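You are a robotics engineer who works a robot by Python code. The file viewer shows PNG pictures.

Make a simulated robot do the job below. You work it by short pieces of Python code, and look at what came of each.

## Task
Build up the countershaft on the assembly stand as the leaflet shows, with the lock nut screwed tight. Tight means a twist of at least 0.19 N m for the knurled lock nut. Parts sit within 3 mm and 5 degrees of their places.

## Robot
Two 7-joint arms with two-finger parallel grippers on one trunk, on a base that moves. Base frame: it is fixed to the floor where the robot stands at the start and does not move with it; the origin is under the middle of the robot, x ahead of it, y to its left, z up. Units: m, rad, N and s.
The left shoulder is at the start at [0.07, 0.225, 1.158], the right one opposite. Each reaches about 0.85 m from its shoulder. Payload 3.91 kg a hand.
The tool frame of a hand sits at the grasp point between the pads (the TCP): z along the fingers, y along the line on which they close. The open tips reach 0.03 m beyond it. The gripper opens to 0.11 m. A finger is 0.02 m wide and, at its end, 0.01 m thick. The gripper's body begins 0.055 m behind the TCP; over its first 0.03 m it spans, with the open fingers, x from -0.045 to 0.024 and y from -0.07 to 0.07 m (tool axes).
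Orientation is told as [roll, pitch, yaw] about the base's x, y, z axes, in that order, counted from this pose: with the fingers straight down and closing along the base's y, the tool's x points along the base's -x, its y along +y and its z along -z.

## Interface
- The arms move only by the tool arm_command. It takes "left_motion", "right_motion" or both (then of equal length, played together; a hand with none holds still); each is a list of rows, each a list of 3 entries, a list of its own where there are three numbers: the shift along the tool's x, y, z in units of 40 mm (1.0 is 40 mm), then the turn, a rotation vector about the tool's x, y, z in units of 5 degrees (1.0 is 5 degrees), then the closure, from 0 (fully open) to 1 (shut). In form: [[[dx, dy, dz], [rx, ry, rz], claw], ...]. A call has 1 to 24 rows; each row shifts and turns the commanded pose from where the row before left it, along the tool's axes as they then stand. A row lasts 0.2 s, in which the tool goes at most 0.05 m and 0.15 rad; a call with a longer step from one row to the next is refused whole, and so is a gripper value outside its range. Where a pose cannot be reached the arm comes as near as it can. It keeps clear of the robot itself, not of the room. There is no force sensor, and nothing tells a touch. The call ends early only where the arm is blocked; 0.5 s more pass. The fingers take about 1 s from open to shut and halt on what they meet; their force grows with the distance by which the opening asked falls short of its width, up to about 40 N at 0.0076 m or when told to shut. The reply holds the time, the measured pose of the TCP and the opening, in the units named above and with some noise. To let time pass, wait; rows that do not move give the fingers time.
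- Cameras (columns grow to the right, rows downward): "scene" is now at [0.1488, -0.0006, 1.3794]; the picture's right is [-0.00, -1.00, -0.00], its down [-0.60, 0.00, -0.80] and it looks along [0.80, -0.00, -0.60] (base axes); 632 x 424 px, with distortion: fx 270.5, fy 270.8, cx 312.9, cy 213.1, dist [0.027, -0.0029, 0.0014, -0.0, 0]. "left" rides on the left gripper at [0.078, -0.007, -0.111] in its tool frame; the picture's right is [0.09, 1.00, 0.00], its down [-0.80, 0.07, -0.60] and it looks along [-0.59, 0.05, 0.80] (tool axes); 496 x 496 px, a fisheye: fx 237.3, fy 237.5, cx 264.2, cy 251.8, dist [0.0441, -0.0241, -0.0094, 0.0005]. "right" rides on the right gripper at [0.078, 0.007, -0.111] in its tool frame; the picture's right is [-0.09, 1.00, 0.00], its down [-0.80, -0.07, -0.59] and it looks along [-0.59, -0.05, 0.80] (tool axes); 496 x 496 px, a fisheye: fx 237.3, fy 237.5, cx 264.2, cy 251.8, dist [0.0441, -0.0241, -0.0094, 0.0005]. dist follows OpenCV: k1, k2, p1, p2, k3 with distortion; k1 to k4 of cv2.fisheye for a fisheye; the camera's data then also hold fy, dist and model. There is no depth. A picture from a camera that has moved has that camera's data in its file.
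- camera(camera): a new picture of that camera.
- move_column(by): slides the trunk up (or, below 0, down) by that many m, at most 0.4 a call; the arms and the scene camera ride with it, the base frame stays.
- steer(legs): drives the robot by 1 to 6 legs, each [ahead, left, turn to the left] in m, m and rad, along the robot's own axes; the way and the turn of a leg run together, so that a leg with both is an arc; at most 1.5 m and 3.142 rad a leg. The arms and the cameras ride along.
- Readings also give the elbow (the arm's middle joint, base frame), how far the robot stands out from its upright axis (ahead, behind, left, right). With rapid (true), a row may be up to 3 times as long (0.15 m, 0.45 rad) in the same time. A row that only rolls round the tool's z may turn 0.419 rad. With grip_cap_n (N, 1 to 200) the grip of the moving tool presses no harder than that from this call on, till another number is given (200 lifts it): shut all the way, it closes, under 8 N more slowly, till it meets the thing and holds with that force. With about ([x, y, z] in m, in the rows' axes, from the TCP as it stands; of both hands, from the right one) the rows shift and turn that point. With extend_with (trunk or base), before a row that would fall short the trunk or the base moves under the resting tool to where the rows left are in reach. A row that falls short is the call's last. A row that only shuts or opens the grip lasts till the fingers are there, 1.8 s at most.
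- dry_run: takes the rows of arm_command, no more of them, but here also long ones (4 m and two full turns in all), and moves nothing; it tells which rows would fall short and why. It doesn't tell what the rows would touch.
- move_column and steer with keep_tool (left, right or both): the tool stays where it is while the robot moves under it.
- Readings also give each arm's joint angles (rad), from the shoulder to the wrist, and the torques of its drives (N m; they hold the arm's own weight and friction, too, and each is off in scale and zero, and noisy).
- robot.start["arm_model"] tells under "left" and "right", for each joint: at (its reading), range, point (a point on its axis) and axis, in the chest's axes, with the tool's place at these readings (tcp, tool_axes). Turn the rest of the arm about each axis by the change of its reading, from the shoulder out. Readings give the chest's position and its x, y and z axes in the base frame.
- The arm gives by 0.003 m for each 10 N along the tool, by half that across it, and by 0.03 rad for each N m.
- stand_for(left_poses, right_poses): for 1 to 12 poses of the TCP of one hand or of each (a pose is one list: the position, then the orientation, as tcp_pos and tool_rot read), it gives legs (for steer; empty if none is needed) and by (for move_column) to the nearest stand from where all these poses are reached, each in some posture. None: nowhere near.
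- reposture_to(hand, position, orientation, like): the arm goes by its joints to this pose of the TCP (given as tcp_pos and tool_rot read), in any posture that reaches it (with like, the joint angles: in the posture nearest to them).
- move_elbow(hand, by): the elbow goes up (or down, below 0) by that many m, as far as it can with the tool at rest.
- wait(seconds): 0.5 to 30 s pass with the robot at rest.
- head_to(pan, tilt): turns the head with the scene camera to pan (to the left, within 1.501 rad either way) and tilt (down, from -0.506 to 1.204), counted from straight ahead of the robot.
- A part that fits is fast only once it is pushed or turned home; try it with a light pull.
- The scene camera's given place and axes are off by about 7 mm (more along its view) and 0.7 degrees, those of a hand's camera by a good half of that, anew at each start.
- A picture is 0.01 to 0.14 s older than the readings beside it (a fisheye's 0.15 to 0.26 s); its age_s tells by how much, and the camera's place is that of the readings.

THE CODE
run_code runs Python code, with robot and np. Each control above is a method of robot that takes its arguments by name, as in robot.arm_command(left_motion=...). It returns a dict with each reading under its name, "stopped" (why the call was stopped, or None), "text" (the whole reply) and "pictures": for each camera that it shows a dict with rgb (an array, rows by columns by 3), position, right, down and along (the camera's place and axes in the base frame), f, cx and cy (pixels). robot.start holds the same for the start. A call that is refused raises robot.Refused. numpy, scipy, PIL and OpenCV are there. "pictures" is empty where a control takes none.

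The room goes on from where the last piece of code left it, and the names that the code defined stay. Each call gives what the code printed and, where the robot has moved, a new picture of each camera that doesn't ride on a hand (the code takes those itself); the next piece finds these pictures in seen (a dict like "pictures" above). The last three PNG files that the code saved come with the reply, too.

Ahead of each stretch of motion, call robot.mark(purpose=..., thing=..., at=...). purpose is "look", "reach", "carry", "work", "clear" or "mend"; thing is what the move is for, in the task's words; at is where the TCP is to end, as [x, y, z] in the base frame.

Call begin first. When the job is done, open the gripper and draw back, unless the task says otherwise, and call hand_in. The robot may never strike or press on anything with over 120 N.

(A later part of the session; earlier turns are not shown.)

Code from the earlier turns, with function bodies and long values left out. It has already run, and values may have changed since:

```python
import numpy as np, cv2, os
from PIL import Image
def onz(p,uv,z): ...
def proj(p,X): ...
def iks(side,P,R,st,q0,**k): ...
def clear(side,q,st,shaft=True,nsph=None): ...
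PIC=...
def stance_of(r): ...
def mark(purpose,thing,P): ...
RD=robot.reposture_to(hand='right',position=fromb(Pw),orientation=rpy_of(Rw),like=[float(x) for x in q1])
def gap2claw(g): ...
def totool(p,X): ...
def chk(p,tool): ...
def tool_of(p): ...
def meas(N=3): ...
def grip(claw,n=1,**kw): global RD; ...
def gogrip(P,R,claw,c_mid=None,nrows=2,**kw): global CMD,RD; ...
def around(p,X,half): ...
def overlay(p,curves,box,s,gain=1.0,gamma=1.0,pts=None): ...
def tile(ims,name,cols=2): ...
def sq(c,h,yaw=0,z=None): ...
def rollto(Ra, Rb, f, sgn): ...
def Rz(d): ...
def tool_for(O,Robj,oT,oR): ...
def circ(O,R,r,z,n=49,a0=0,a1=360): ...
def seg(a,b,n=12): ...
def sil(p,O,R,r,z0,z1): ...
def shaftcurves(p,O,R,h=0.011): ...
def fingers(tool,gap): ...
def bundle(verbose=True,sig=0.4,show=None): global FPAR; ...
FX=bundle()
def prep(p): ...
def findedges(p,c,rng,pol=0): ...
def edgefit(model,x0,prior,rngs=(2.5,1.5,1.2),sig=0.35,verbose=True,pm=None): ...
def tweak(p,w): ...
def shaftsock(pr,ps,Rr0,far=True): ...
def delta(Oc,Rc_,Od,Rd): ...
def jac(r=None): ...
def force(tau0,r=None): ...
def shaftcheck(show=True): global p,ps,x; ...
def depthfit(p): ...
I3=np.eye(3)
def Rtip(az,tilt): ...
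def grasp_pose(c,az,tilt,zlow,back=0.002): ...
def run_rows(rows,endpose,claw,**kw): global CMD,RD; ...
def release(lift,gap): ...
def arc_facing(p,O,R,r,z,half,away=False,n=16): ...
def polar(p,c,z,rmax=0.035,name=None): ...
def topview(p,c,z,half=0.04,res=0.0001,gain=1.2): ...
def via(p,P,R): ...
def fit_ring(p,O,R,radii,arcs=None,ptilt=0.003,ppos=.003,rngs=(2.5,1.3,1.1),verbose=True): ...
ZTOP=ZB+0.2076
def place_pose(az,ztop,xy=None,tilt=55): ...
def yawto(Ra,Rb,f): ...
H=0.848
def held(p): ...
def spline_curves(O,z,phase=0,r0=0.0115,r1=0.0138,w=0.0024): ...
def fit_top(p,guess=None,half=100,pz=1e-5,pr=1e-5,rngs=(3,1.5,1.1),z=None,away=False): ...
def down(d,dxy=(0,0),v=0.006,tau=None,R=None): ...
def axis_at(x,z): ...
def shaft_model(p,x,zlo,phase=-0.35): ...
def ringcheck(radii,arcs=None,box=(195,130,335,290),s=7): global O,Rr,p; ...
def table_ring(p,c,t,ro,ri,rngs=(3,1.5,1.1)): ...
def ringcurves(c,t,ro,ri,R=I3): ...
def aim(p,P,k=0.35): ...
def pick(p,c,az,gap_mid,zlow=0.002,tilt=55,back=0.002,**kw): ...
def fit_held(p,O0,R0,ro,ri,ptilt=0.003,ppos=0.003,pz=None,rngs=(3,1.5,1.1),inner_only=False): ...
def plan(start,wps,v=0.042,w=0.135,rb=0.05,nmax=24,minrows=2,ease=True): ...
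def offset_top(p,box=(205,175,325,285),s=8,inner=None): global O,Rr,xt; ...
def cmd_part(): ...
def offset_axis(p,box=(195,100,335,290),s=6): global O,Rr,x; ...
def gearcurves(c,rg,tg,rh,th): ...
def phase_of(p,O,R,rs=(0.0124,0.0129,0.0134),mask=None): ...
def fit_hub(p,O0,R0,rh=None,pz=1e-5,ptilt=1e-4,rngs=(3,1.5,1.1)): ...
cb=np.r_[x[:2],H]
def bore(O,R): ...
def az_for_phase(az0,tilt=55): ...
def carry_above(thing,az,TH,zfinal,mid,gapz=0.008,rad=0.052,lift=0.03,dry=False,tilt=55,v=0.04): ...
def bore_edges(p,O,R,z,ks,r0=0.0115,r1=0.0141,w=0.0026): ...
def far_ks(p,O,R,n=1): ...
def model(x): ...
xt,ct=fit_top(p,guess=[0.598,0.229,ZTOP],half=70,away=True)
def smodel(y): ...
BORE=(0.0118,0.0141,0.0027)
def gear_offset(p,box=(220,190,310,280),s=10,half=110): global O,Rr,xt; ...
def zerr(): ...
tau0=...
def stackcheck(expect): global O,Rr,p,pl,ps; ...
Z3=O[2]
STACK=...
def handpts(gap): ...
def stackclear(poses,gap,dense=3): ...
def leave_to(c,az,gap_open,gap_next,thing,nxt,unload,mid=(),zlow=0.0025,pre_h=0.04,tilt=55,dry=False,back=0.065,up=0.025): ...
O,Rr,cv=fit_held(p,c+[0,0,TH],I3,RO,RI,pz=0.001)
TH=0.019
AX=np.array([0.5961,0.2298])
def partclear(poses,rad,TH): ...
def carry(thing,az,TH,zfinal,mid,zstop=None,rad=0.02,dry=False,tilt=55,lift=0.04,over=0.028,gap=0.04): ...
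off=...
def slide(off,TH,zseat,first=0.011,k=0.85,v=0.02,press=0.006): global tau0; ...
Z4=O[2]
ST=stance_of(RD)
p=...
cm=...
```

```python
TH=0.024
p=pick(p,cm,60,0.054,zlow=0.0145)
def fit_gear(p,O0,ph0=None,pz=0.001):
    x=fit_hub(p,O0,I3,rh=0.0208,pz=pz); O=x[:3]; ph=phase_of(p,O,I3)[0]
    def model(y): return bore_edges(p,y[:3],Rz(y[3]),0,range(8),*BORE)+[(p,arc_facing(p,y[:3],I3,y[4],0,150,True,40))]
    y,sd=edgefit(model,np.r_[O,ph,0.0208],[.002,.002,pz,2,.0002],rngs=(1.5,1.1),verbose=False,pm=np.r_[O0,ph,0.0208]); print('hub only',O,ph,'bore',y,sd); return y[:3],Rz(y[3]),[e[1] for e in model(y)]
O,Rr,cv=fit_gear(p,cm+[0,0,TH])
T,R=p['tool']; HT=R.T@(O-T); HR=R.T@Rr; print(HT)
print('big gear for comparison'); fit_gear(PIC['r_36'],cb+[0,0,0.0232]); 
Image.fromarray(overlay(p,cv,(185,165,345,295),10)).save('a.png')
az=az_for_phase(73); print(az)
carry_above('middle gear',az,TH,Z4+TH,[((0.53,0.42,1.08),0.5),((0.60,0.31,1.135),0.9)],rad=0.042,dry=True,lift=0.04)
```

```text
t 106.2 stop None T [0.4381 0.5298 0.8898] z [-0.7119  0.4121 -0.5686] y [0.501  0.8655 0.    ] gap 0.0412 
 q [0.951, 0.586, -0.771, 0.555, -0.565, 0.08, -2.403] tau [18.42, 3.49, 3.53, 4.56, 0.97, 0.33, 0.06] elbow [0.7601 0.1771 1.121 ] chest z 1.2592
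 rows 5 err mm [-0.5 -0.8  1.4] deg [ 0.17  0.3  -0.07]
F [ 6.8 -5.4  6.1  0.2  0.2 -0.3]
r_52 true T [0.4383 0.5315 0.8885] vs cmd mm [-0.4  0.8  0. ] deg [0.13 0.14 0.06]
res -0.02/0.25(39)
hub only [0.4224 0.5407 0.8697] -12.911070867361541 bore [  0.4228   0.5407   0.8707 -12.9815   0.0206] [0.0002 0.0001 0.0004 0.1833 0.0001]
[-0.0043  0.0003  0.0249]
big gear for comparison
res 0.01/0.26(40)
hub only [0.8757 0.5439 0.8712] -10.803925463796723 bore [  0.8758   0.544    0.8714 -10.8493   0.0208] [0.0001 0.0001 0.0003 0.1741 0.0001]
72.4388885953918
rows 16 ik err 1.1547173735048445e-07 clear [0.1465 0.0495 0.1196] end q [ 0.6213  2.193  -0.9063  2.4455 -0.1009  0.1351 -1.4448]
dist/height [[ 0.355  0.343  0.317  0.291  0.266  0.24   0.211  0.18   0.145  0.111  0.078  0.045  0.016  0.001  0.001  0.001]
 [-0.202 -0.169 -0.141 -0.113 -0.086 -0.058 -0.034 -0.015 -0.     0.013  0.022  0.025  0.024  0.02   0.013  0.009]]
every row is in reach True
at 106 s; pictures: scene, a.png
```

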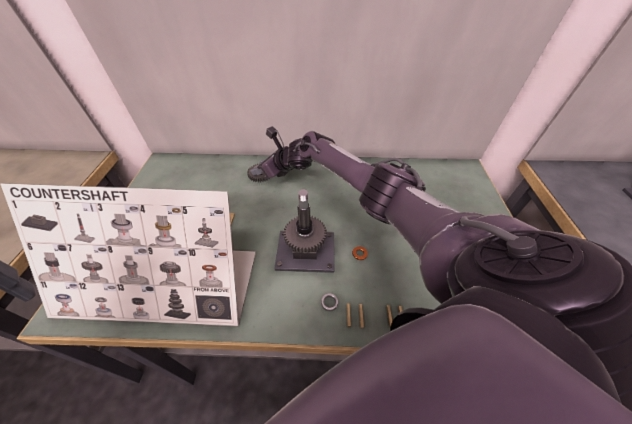

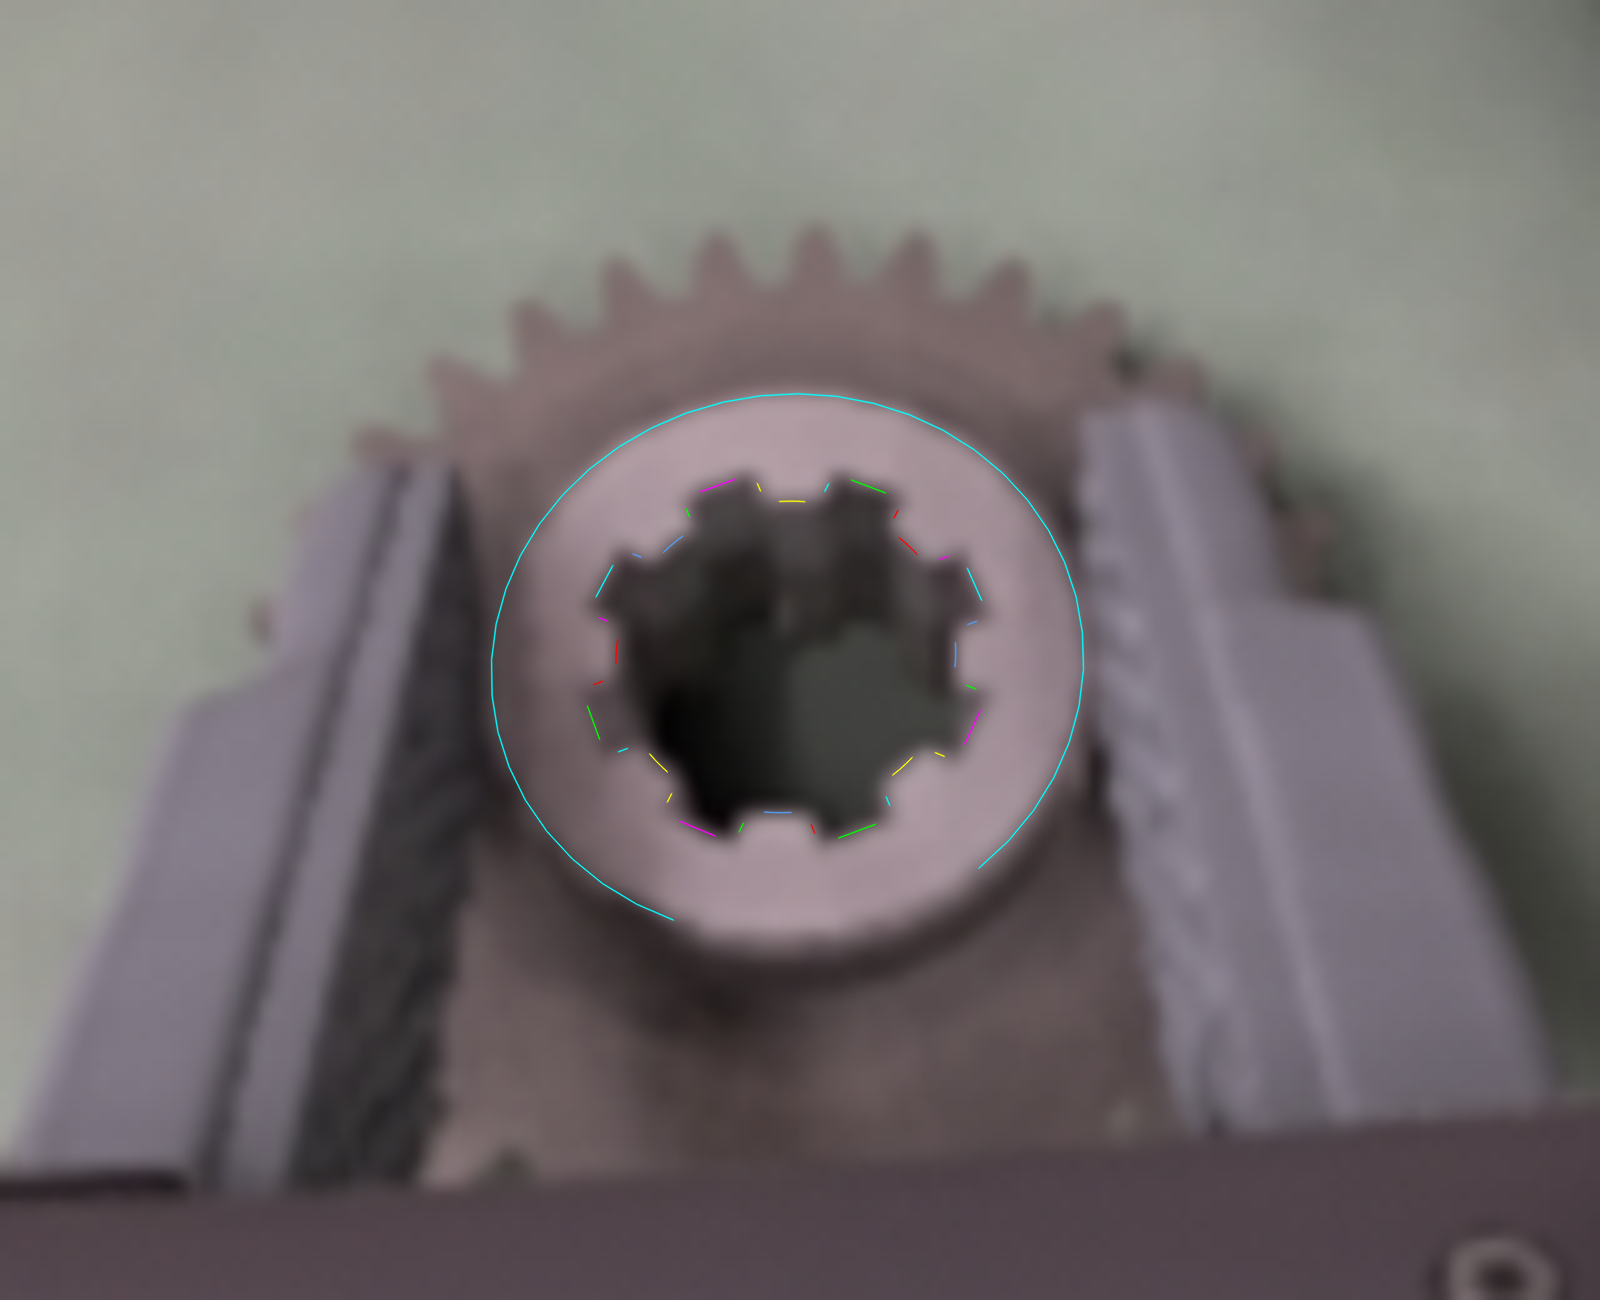

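```python
AX=np.array([0.5953,0.2297])
def bore_offset(p):
    global O,Rr,xt
    O,Rr=held(p)
    def model(x):
        R=Rr@Rz(x[2]); Oo=O+[x[0],x[1],0]
        return bore_edges(p,Oo,R,0,range(8),*BORE)+bore_edges(p,Oo,R,-x[3],far_ks(p,O,Rr),*BORE)
    x,sd=edgefit(model,[0,0,0,0.024],[.001,.001,2,.003],rngs=(1.5,1.2,1),verbose=False); print(x)
    xt,ct=fit_top(p,half=70,away=True,rngs=(4,2,1.1)); off=O[:2]+x[:2]-xt[:2]; Rg=Rr@Rz(x[2])
    print(xt,'hub z',O[2],'gear - shaft',off*1e3,'phase',(np.degrees(np.arctan2(Rg[1,0],Rg[0,0]))+22.5)%45-22.5,'axis',Rr[:,2])
    tile([overlay(p,[e[1] for e in model(x)]+[ct],(225,200,305,280),11,1.1,0.85),overlay(p,[],(225,200,305,280),11,1.1,0.85)],'a.png'); return off
p=carry_above('middle gear',az,TH,Z4+TH,[((0.53,0.42,1.08),0.5),((0.60,0.31,1.135),0.9)],rad=0.042,lift=0.04,gapz=0.007)
if p is not None: off=bore_offset(p)
```

```text
rows 16 ik err 1.1547403248845743e-07 clear [0.1465 0.0495 0.1196] end q [ 0.6172  2.1888 -0.9048  2.4451 -0.1005  0.1306 -1.4462]
dist/height [[ 0.355  0.343  0.317  0.291  0.265  0.24   0.211  0.179  0.145  0.111  0.078  0.045  0.016  0.001  0.001  0.001]
 [-0.202 -0.169 -0.141 -0.113 -0.086 -0.058 -0.034 -0.015 -0.     0.013  0.022  0.024  0.023  0.019  0.012  0.008]]
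every row is in reach True
t 109.9 stop None T [0.6137 0.223  1.1176] z [-0.7838  0.2498 -0.5686] y [ 0.304   0.9527 -0.0006] gap 0.0412 
 q [0.614, 2.213, -0.909, 2.461, -0.079, 0.131, -1.44] tau [6.06, 7.73, 7.06, -1.76, 2.85, -0.37, 0.02] elbow [1.0404 0.0165 1.4008] chest z 1.2582
 rows 16 err mm [ 0.9 -0.6 -0.1] deg [-0.03  0.18 -0.14]
r_53 true T [0.6118 0.2236 1.1168] vs cmd mm [-1.  -0.1 -0.8] deg [-0.19  0.24 -0.08]
[-0.0001 -0.     -0.179   0.0243]
res -0.01/0.14(24)
[0.5951 0.23   1.0681 0.01  ] hub z 1.0991067283308087 gear - shaft [-0.5263 -0.8208] phase -0.8551662330181635 axis [0.0043 0.0033 1.    ]
at 110 s; pictures: scene, a.png
```

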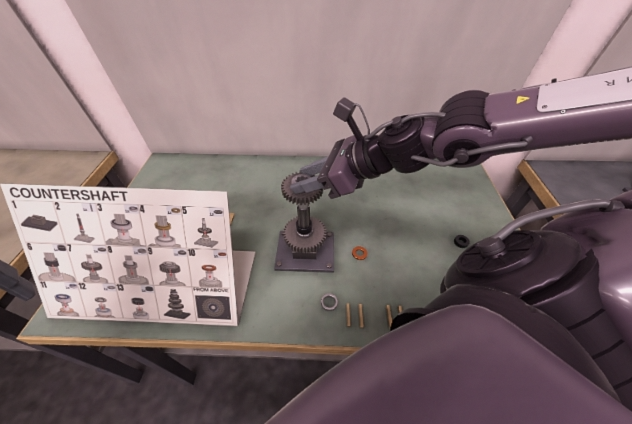

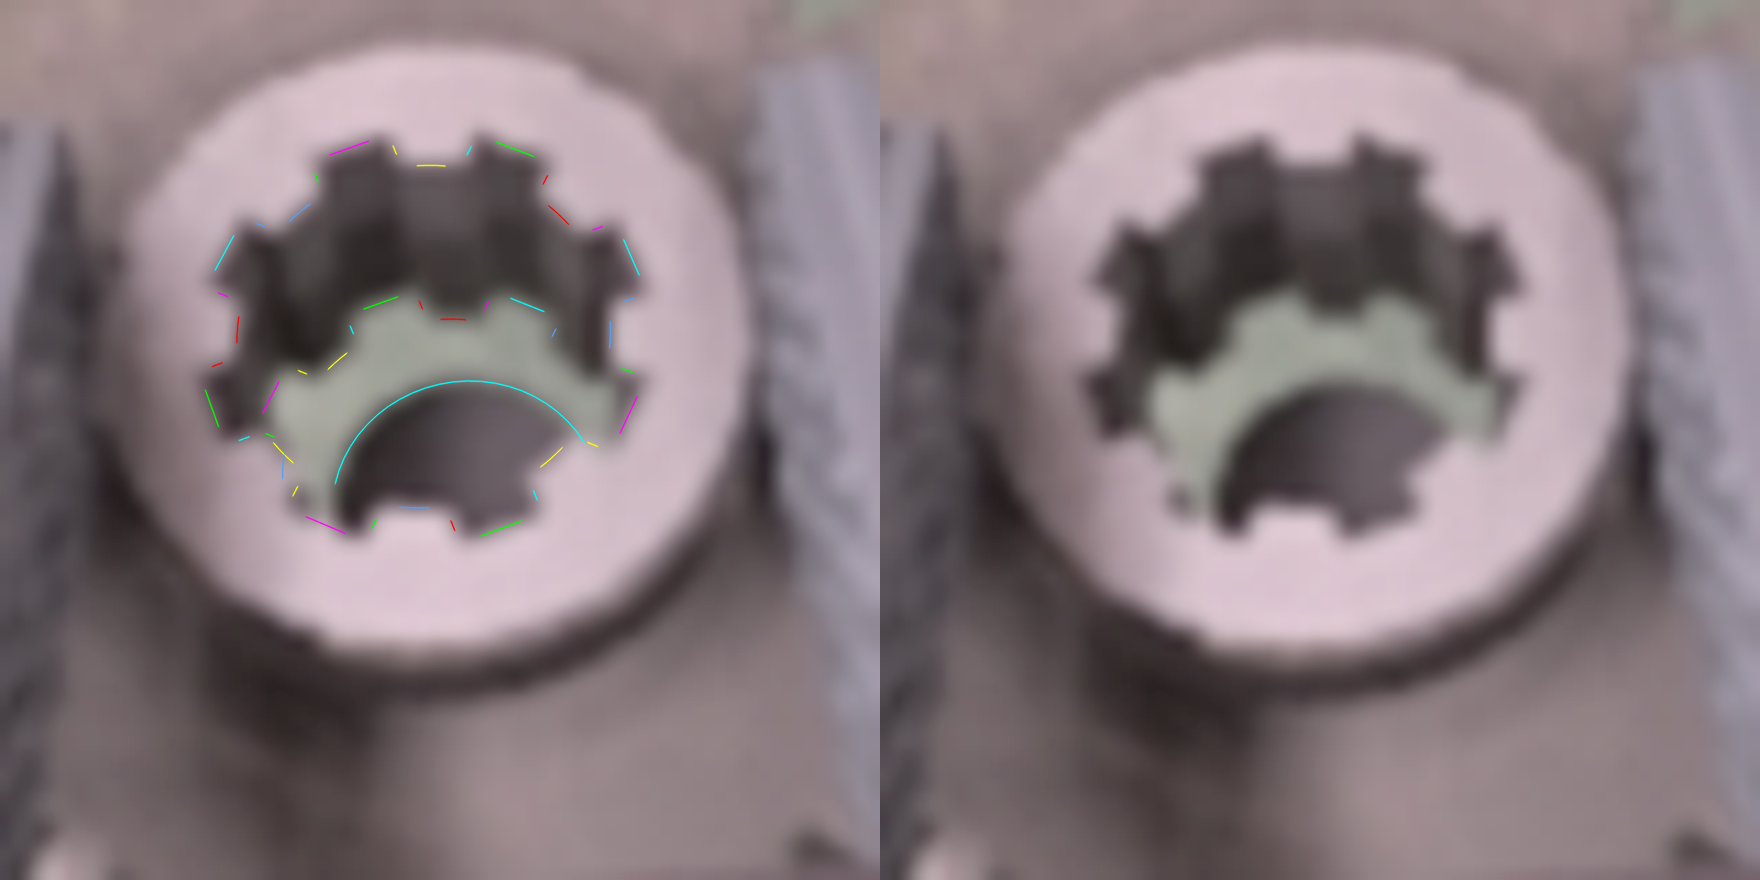

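```python
lag,F=down(0.013,-off*0.6,v=0.005)
if zerr()<0.003 and F[2]<5: down(0.025,v=0.009)
p=meas(4); off,ph=gear_offset(p)
```

```text
t 111.4 stop None T [0.6116 0.2235 1.1054] z [-0.7827  0.2494 -0.5702] y [ 0.304   0.9527 -0.0006] gap 0.0412 
 q [0.593, 2.183, -0.937, 2.452, -0.061, 0.106, -1.478] tau [5.68, 7.66, 7.29, -1.12, 2.82, -0.45, 0.1] elbow [1.0358 0.0248 1.3976] chest z 1.2582
 rows 5 err mm [-1.5 -0.7  0.7] deg [-0.06  0.07 -0.14]
 lag mm 0.8 F [ 1.2  1.2  0.  -0.1  0.2  0.3]
t 112.7 stop None T [0.6133 0.2237 1.0801] z [-0.7824  0.2504 -0.5702] y [0.3048 0.9524 0.    ] gap 0.0412 
 q [0.553, 2.129, -0.993, 2.435, -0.021, 0.063, -1.553] tau [5.62, 7.48, 7.09, -0.42, 2.87, -0.34, 0.02] elbow [1.0364 0.0395 1.3875] chest z 1.2582
 rows 4 err mm [ 0.1 -0.5  0.4] deg [-0.03  0.06 -0.19]
 lag mm -0.3 F [-0.3  1.6  0.2 -0.2 -0.1  0.1]
r_54 true T [0.6118 0.224  1.0799] vs cmd mm [-1.4 -0.1  0.2] deg [-0.08  0.06 -0.  ]
res -0.01/0.21(24)
top [0.5946 0.2298 1.0681 0.01  ] hub z 1.0621277304743502 slip [-0.0001 -0.     -0.1005] axis [0.0011 0.0013 1.    ] gear-shaft mm [ 0.0409 -0.1151] phase -0.7005604373025207
at 113 s; pictures: scene, a.png
```

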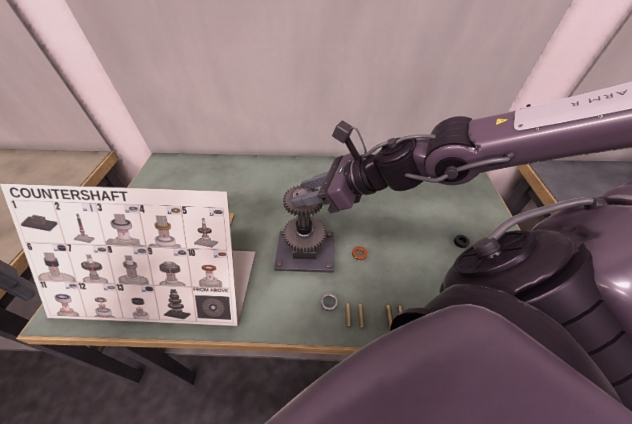

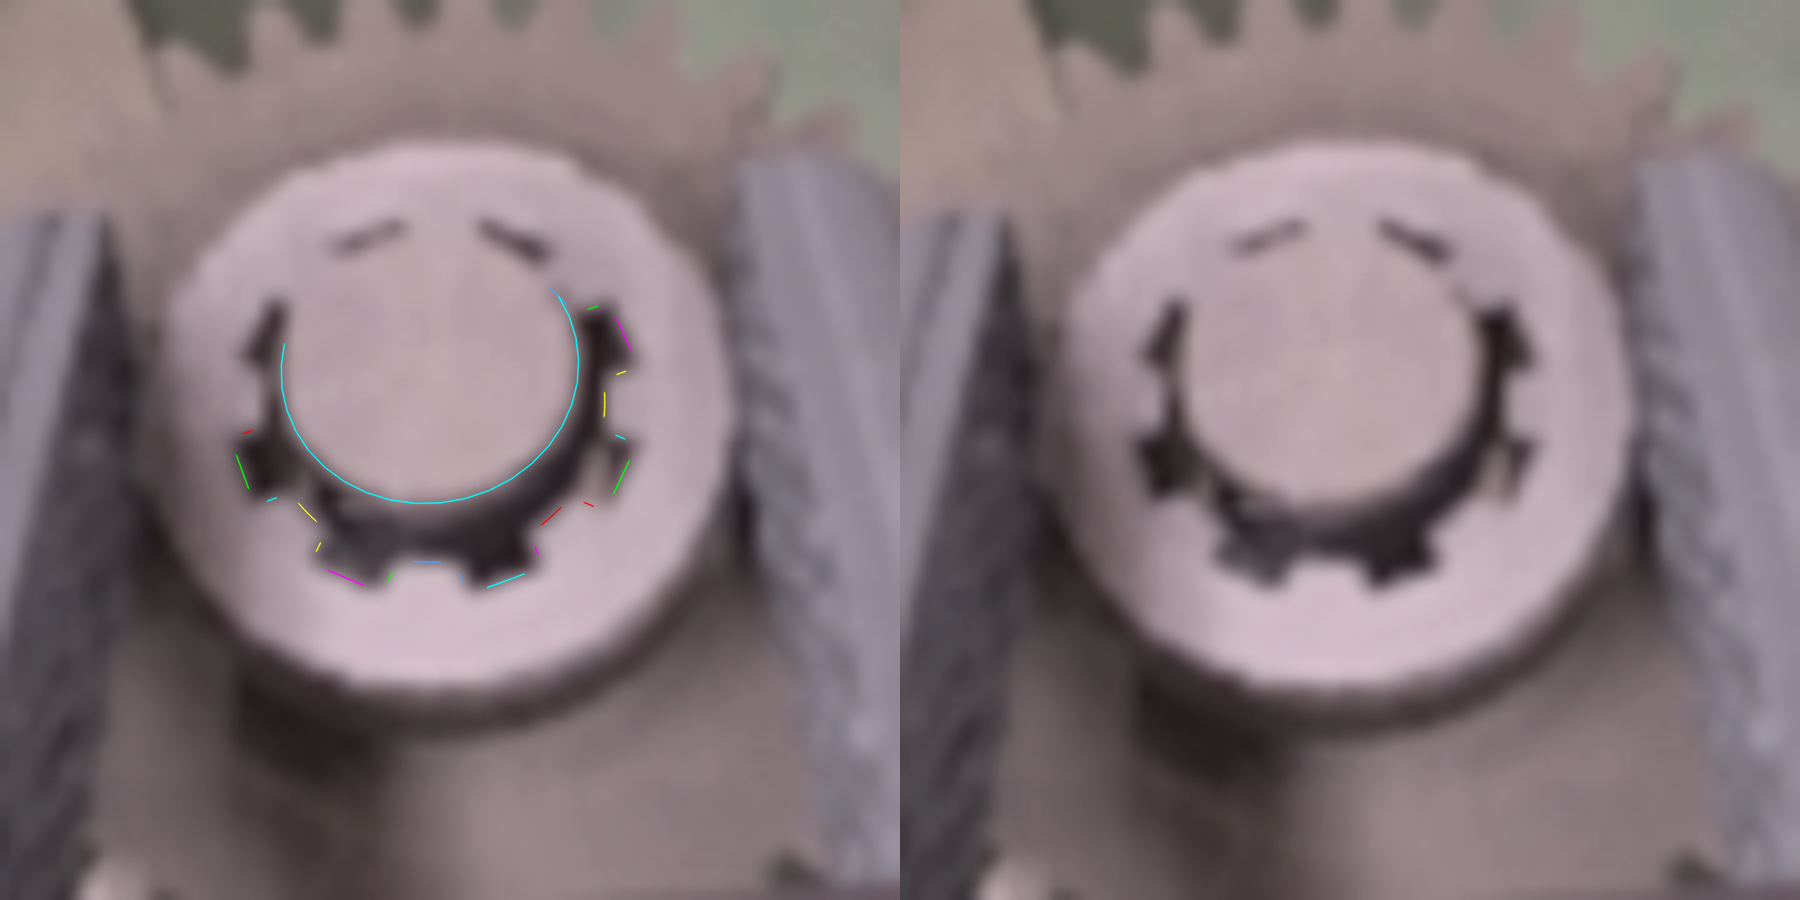

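```python
ok=slide(off,TH,Z4,first=0.017); print(ok)
stackcheck(Z4+TH)
```

```text
t 114.2 stop None T [0.6119 0.2231 1.0637] z [-0.7827  0.2494 -0.5702] y [ 0.304   0.9527 -0.0006] gap 0.0412 
 q [0.527, 2.087, -1.026, 2.417, 0.005, 0.037, -1.604] tau [6.07, 8.42, 7.0, 0.56, 2.9, -0.24, 0.06] elbow [1.0321 0.0536 1.3806] chest z 1.2582
 rows 6 err mm [-1.2 -1.2  1. ] deg [-0.06  0.07 -0.14]
 lag mm 0.6 F [-4.7  4.2 -4.  -0.1  0.   0.3]
t 115.3 stop None T [0.6123 0.2227 1.0123] z [-0.7834  0.2492 -0.5694] y [0.3027 0.9531 0.0006] gap 0.0412 
 q [0.449, 1.957, -1.115, 2.354, 0.093, -0.026, -1.747] tau [5.98, 8.89, 6.55, 2.43, 2.52, 0.35, 0.03] elbow [1.0273 0.0778 1.349 ] chest z 1.2576
 rows 4 err mm [-0.9 -1.6  0.5] deg [ 0.02  0.11 -0.06]
 lag mm -0.5 F [-4.4  5.3 -4.  -0.   0.2  0. ]
t 116.4 stop None T [0.6123 0.2237 1.0082] z [-0.7923  0.251  -0.5562] y [0.3002 0.9539 0.0028] gap 0.0412 
 q [0.438, 1.934, -1.126, 2.337, 0.113, -0.024, -1.766] tau [1.47, 7.23, 2.42, 0.84, -0.37, -0.19, -0.01] elbow [1.0257 0.0857 1.3433] chest z 1.258
 rows 4 err mm [-0.8 -0.6  6.4] deg [0.42 0.94 0.09]
 lag mm 5.9 F [ 4.  -2.6 15.9  0.1  0.1 -0.1]
True
r_55 true T [0.6114 0.2232 1.0081] vs cmd mm [-1.8 -1.1  6.3] deg [0.28 0.82 0.05]
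part top [0.594  0.229  0.9906] expected 0.990004302621104
at 116 s; pictures: scene, a.png
```

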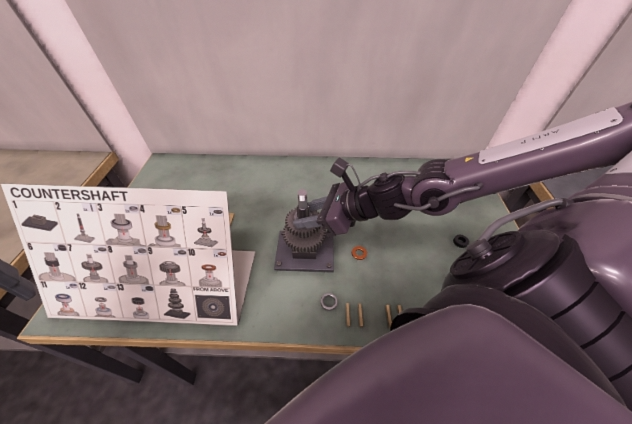

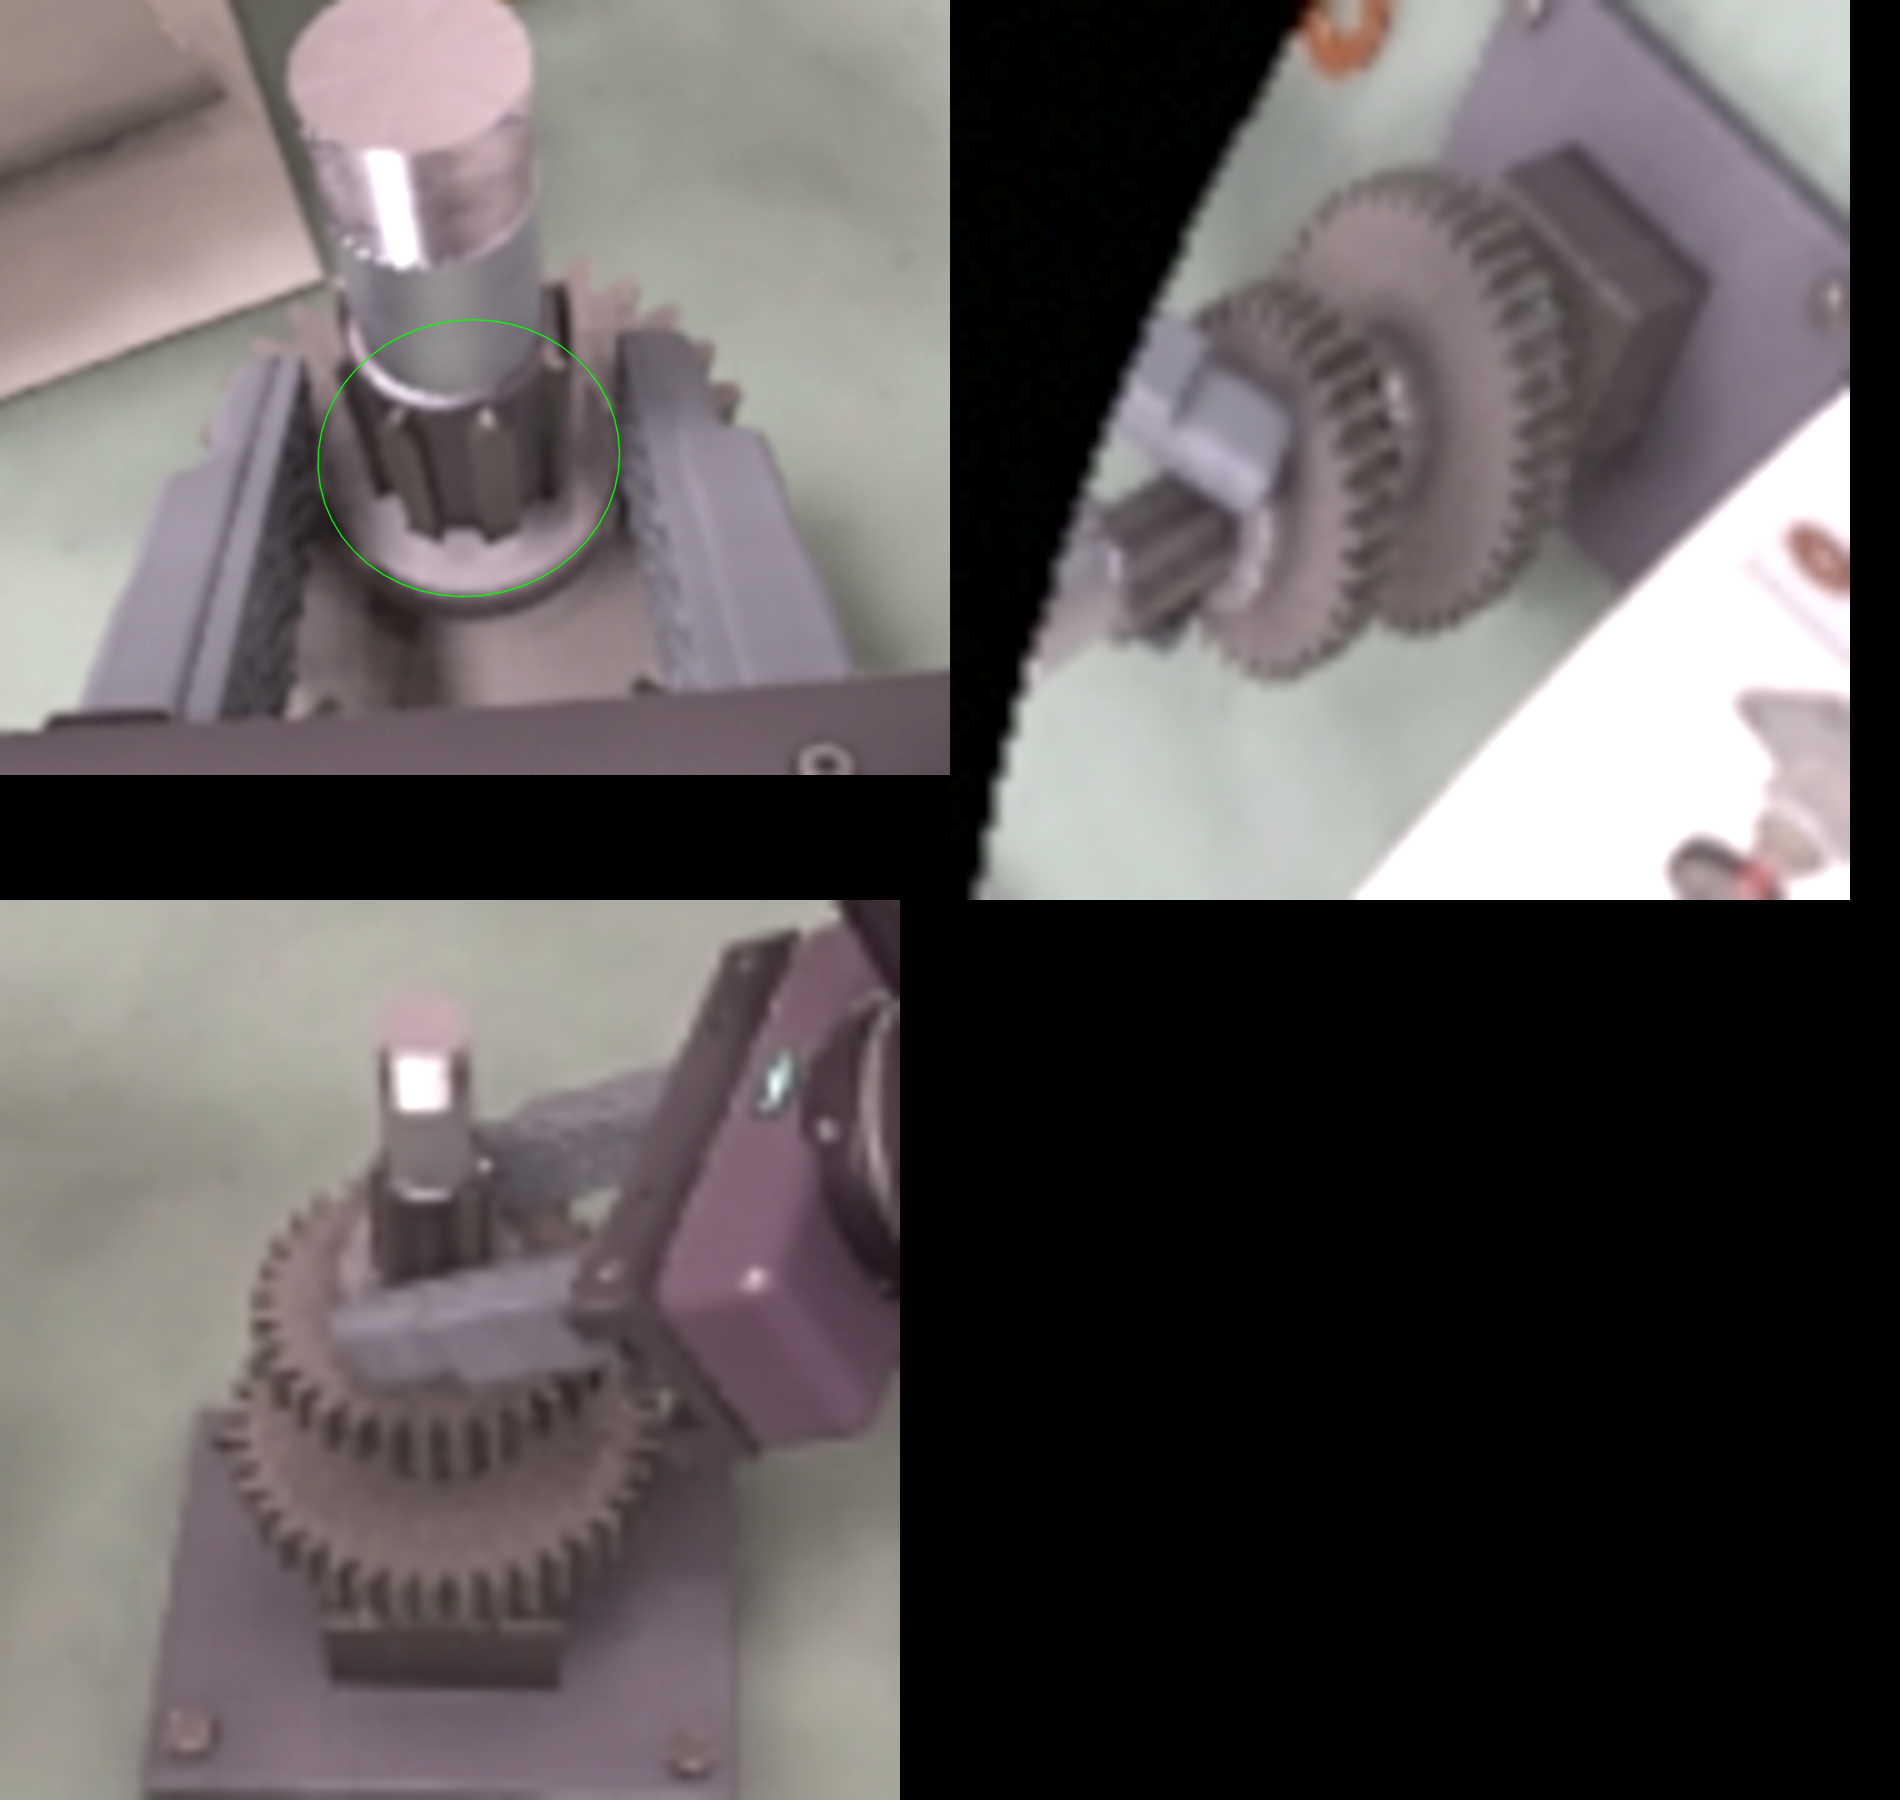

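```python
Z5=0.990
STACK+= [(0.043,Z5-0.024,Z5-0.009),(0.021,Z5-0.01,Z5)]
c=FX['sspacer']
for az,tilt in [(90,55),(100,55),(90,40),(80,40),(100,40)]:
    print('---',az,tilt)
    leave_to(c,az,0.060,0.062,'middle gear','steel spacer',0.006,mid=[((0.70,0.14,0.985),0.6)],tilt=tilt,dry=True)
```

```text
--- 90 55
rows 7 ik err 1.5584037723462008e-08 clear leaflet/shaft/table [0.1821 0.0614 0.088 ] stack mm [ 4 12 27 34 41 47 58 65] end q [ 0.2371  1.7274 -1.5277  2.2308  0.3949  0.1851 -2.3538]
every row is in reach
--- 100 55
rows 7 ik err 1.4573885273362252e-08 clear leaflet/shaft/table [0.1823 0.0616 0.088 ] stack mm [ 4 12 27 32 38 44 55 59] end q [ 0.1986  1.7371 -1.3861  2.1744  0.2312  0.326  -2.3941]
every row is in reach
--- 90 40
rows 7 ik err 0.0007815619389795197 clear leaflet/shaft/table [0.1819 0.0612 0.1285] stack mm [ 4 12 27 34 41 45 55 57] end q [-0.6849  2.0136 -0.5874  2.3526  0.3965 -0.1164 -2.0948]
every row is in reach
--- 80 40
rows 7 ik err 0.008966280687019438 clear leaflet/shaft/table [0.1821 0.0614 0.1285] stack mm [ 4 12 28 35 45 48 58 65] end q [-1.0937  2.3328 -0.4616  2.3786  0.8595 -0.343  -1.9152]
right hand would fall short: row 6, 7 (row 6: joint 2, 4 at its end (1 is at the shoulder); short by 0.019 m and 0.035 rad; another posture of the arm reaches the last pose; with extend_with the robot looks for a place from which the rows are in reach)
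--- 100 40
rows 7 ik err 2.0941129270512452e-08 clear leaflet/shaft/table [0.1831 0.0624 0.1285] stack mm [ 4 12 28 33 38 42 51 44] end q [ 0.1375  1.7867 -1.1342  2.308  -0.0694  0.0415 -2.2938]
every row is in reach
at 116 s; pictures: scene
```

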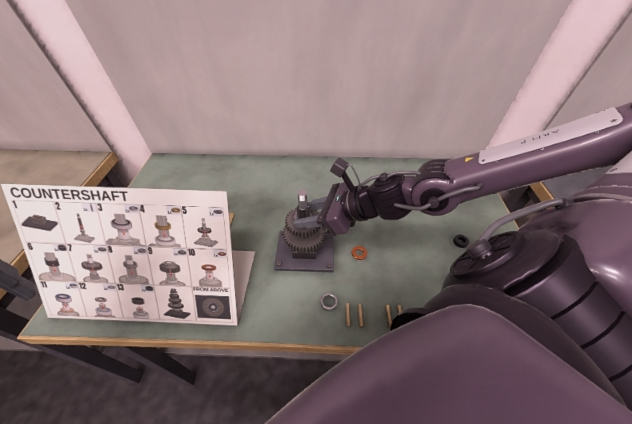

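```python
az=95; TILT=50
p=leave_to(c,az,0.060,0.062,'middle gear','steel spacer',0.006,mid=[((0.70,0.14,0.985),0.6)],tilt=TILT)
if p is not None:
    cc=np.r_[c[:2],H]
    tile([overlay(p,[],(0,0,496,496),2,1.1,0.9),overlay(p,ringcurves(cc,0.014,0.019,0.0145),around(p,cc+[0,0,0.007],50),9,1.1,0.9)],'a.png')
```

```text
rows 7 ik err 1.580875884407279e-08 clear leaflet/shaft/table [0.1819 0.0612 0.1027] stack mm [ 4 12 27 33 40 45 55 60] end q [ 0.2044  1.7639 -1.3836  2.2537  0.2147  0.1619 -2.3476]
every row is in reach
t 117.3 stop None T [0.6117 0.2222 1.0108] z [-0.7838  0.2441 -0.5711] y [ 0.2988  0.9543 -0.0023] gap 0.0602 
 q [0.443, 1.941, -1.112, 2.344, 0.087, -0.024, -1.751] tau [5.25, 8.47, 5.89, 1.38, 1.6, -0.09, 0.11] elbow [1.0256 0.0829 1.3472] chest z 1.2584
 rows 2 err mm [-1.4 -2.   3. ] deg [-0.17  0.05  0.17]
t 119.3 stop None T [0.6803 0.0915 0.929 ] z [-0.763  -0.0709 -0.6425] y [-0.0883  0.9961 -0.0051] gap 0.0613 
 q [0.25, 1.97, -1.398, 2.395, 0.223, 0.22, -2.295] tau [3.66, 9.73, 3.28, 3.26, 1.13, 0.37, 0.11] elbow [1.018  0.0906 1.3561] chest z 1.2584
 rows 7 err mm [-3.3 -0.4  1.9] deg [-0.3  -0.01  0.06]
r_58 true T [0.6791 0.0921 0.9279] vs cmd mm [-4.6  0.1  0.8] deg [-0.28  0.18  0.02]
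at 119 s; pictures: scene, a.png
```

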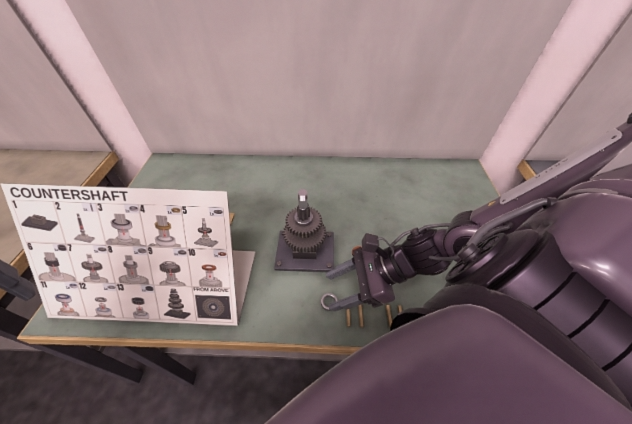

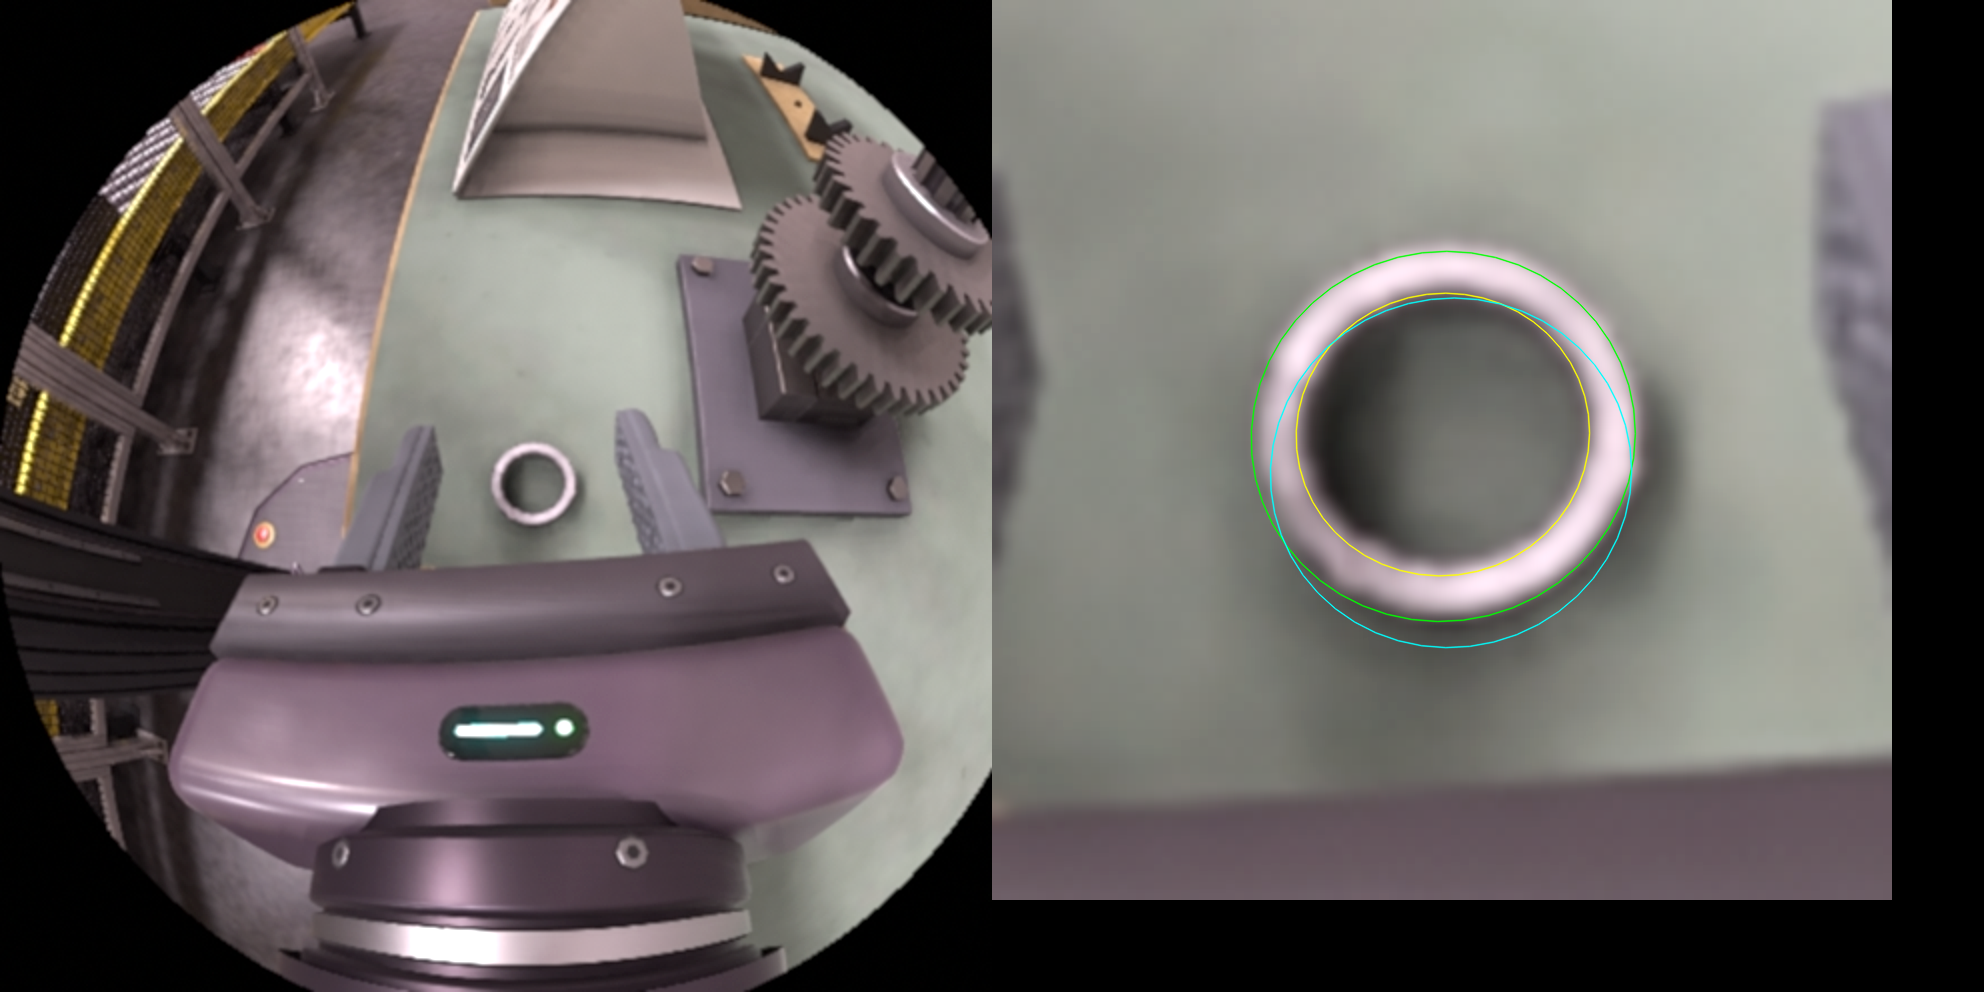

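```python
TH=0.015
cc,RO,RI=table_ring(p,c,TH,0.019,0.0142)
p=pick(p,cc,az,0.05,tilt=TILT)
O,Rr,cv=fit_held(p,cc+[0,0,TH],I3,RO,RI,pz=0.002)
print(O,Rr[:,2])
tile([overlay(p,cv,around(p,O,55),8,1.1,0.9),overlay(p,[],around(p,O,55),8,1.1,0.9)],'a.png')
```

```text
res 0.00/0.14(30) -0.00/0.13(30)
centre [0.6572 0.0902] ro,ri [0.0183 0.0144]
t 121.1 stop None T [0.6715 0.0916 0.8801] z [-0.7655 -0.0717 -0.6395] y [-0.0912  0.9958 -0.0026] gap 0.0366 
 q [0.215, 1.773, -1.408, 2.265, 0.23, 0.168, -2.36] tau [4.13, 9.84, 3.41, 3.88, 1.12, 0.49, 0.1] elbow [1.0166 0.1079 1.2971] chest z 1.2584
 rows 5 err mm [-2.1  0.3  2.9] deg [-0.17  0.23  0.23]
F [ 0.   0.5 -1.9 -0.   0.2 -0. ]
r_59 true T [0.6713 0.0919 0.8787] vs cmd mm [-2.4  0.7  1.6] deg [-0.24  0.21  0.14]
res -0.13/0.35(23) 0.02/0.15(20) 0.03/0.16(20) 0.00/0.21(14)
[0.6592 0.0914 0.8627] [0.0006 0.0017 1.    ]
at 121 s; pictures: scene, a.png
```

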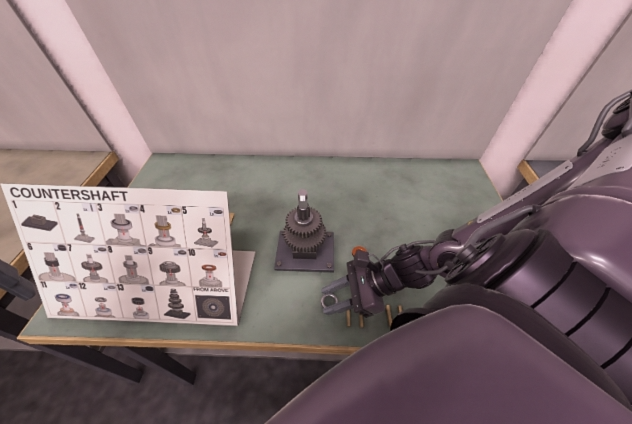

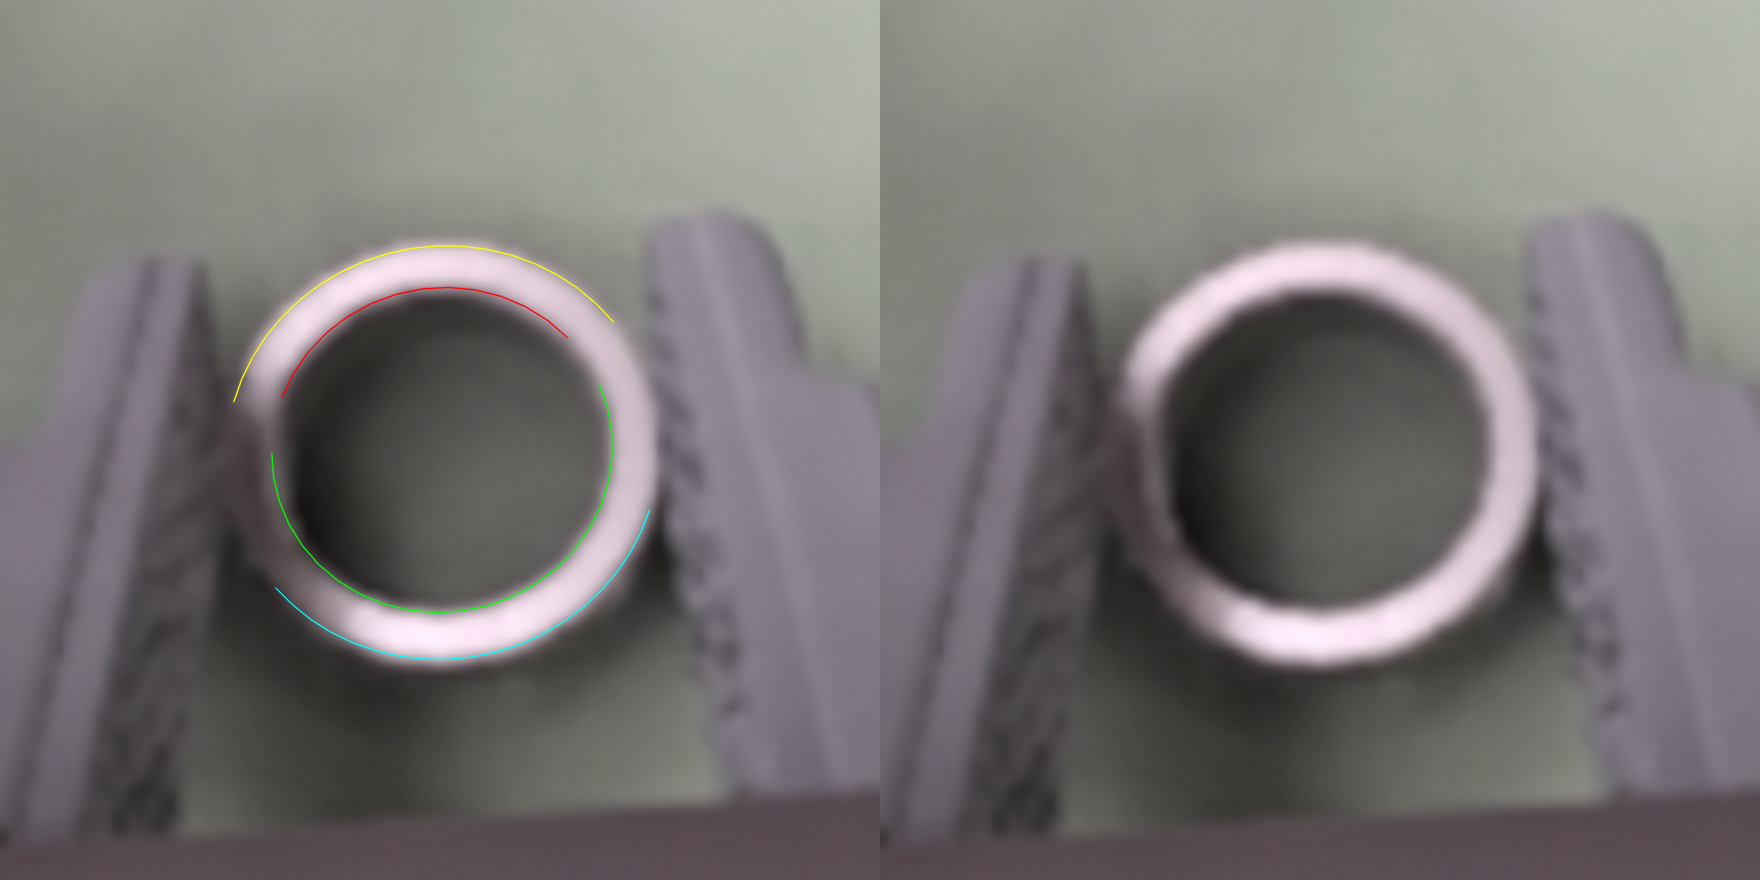

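```python
T,R=p['tool']; HT=R.T@(O-T); HR=R.T@I3; print(HT)
for azp in (88,80):
    carry('steel spacer',azp,TH,Z5+TH,[((0.668,0.125,0.98),92),((0.670,0.20,1.125),azp)],tilt=TILT,dry=True)
```

```text
[-0.0046  0.0007  0.0195]
rows 14 ik err 1.9573693606639807e-08 clear [0.1741 0.0444 0.1223] J4 [2.31 2.39 2.43 2.45 2.46 2.44 2.41 2.36 2.31 2.28 2.28 2.27 2.26 2.26] 
 hand [63 57 45 35 37 41 39 41 32 25 13  9  9  9] 
 part [ 91  72  53  47  41  49  41  31  27  22 990 990 990 990]
every row is in reach
rows 14 ik err 0.000332105730651491 clear [0.1663 0.0443 0.1223] J4 [2.31 2.39 2.43 2.47 2.48 2.48 2.47 2.43 2.38 2.36 2.35 2.35 2.34 2.33] 
 hand [63 57 45 35 37 43 41 43 33 25 13 10 10  9] 
 part [ 91  72  53  47  40  49  40  30  27  22 990 990 990 990]
every row is in reach
at 121 s; pictures: scene
```

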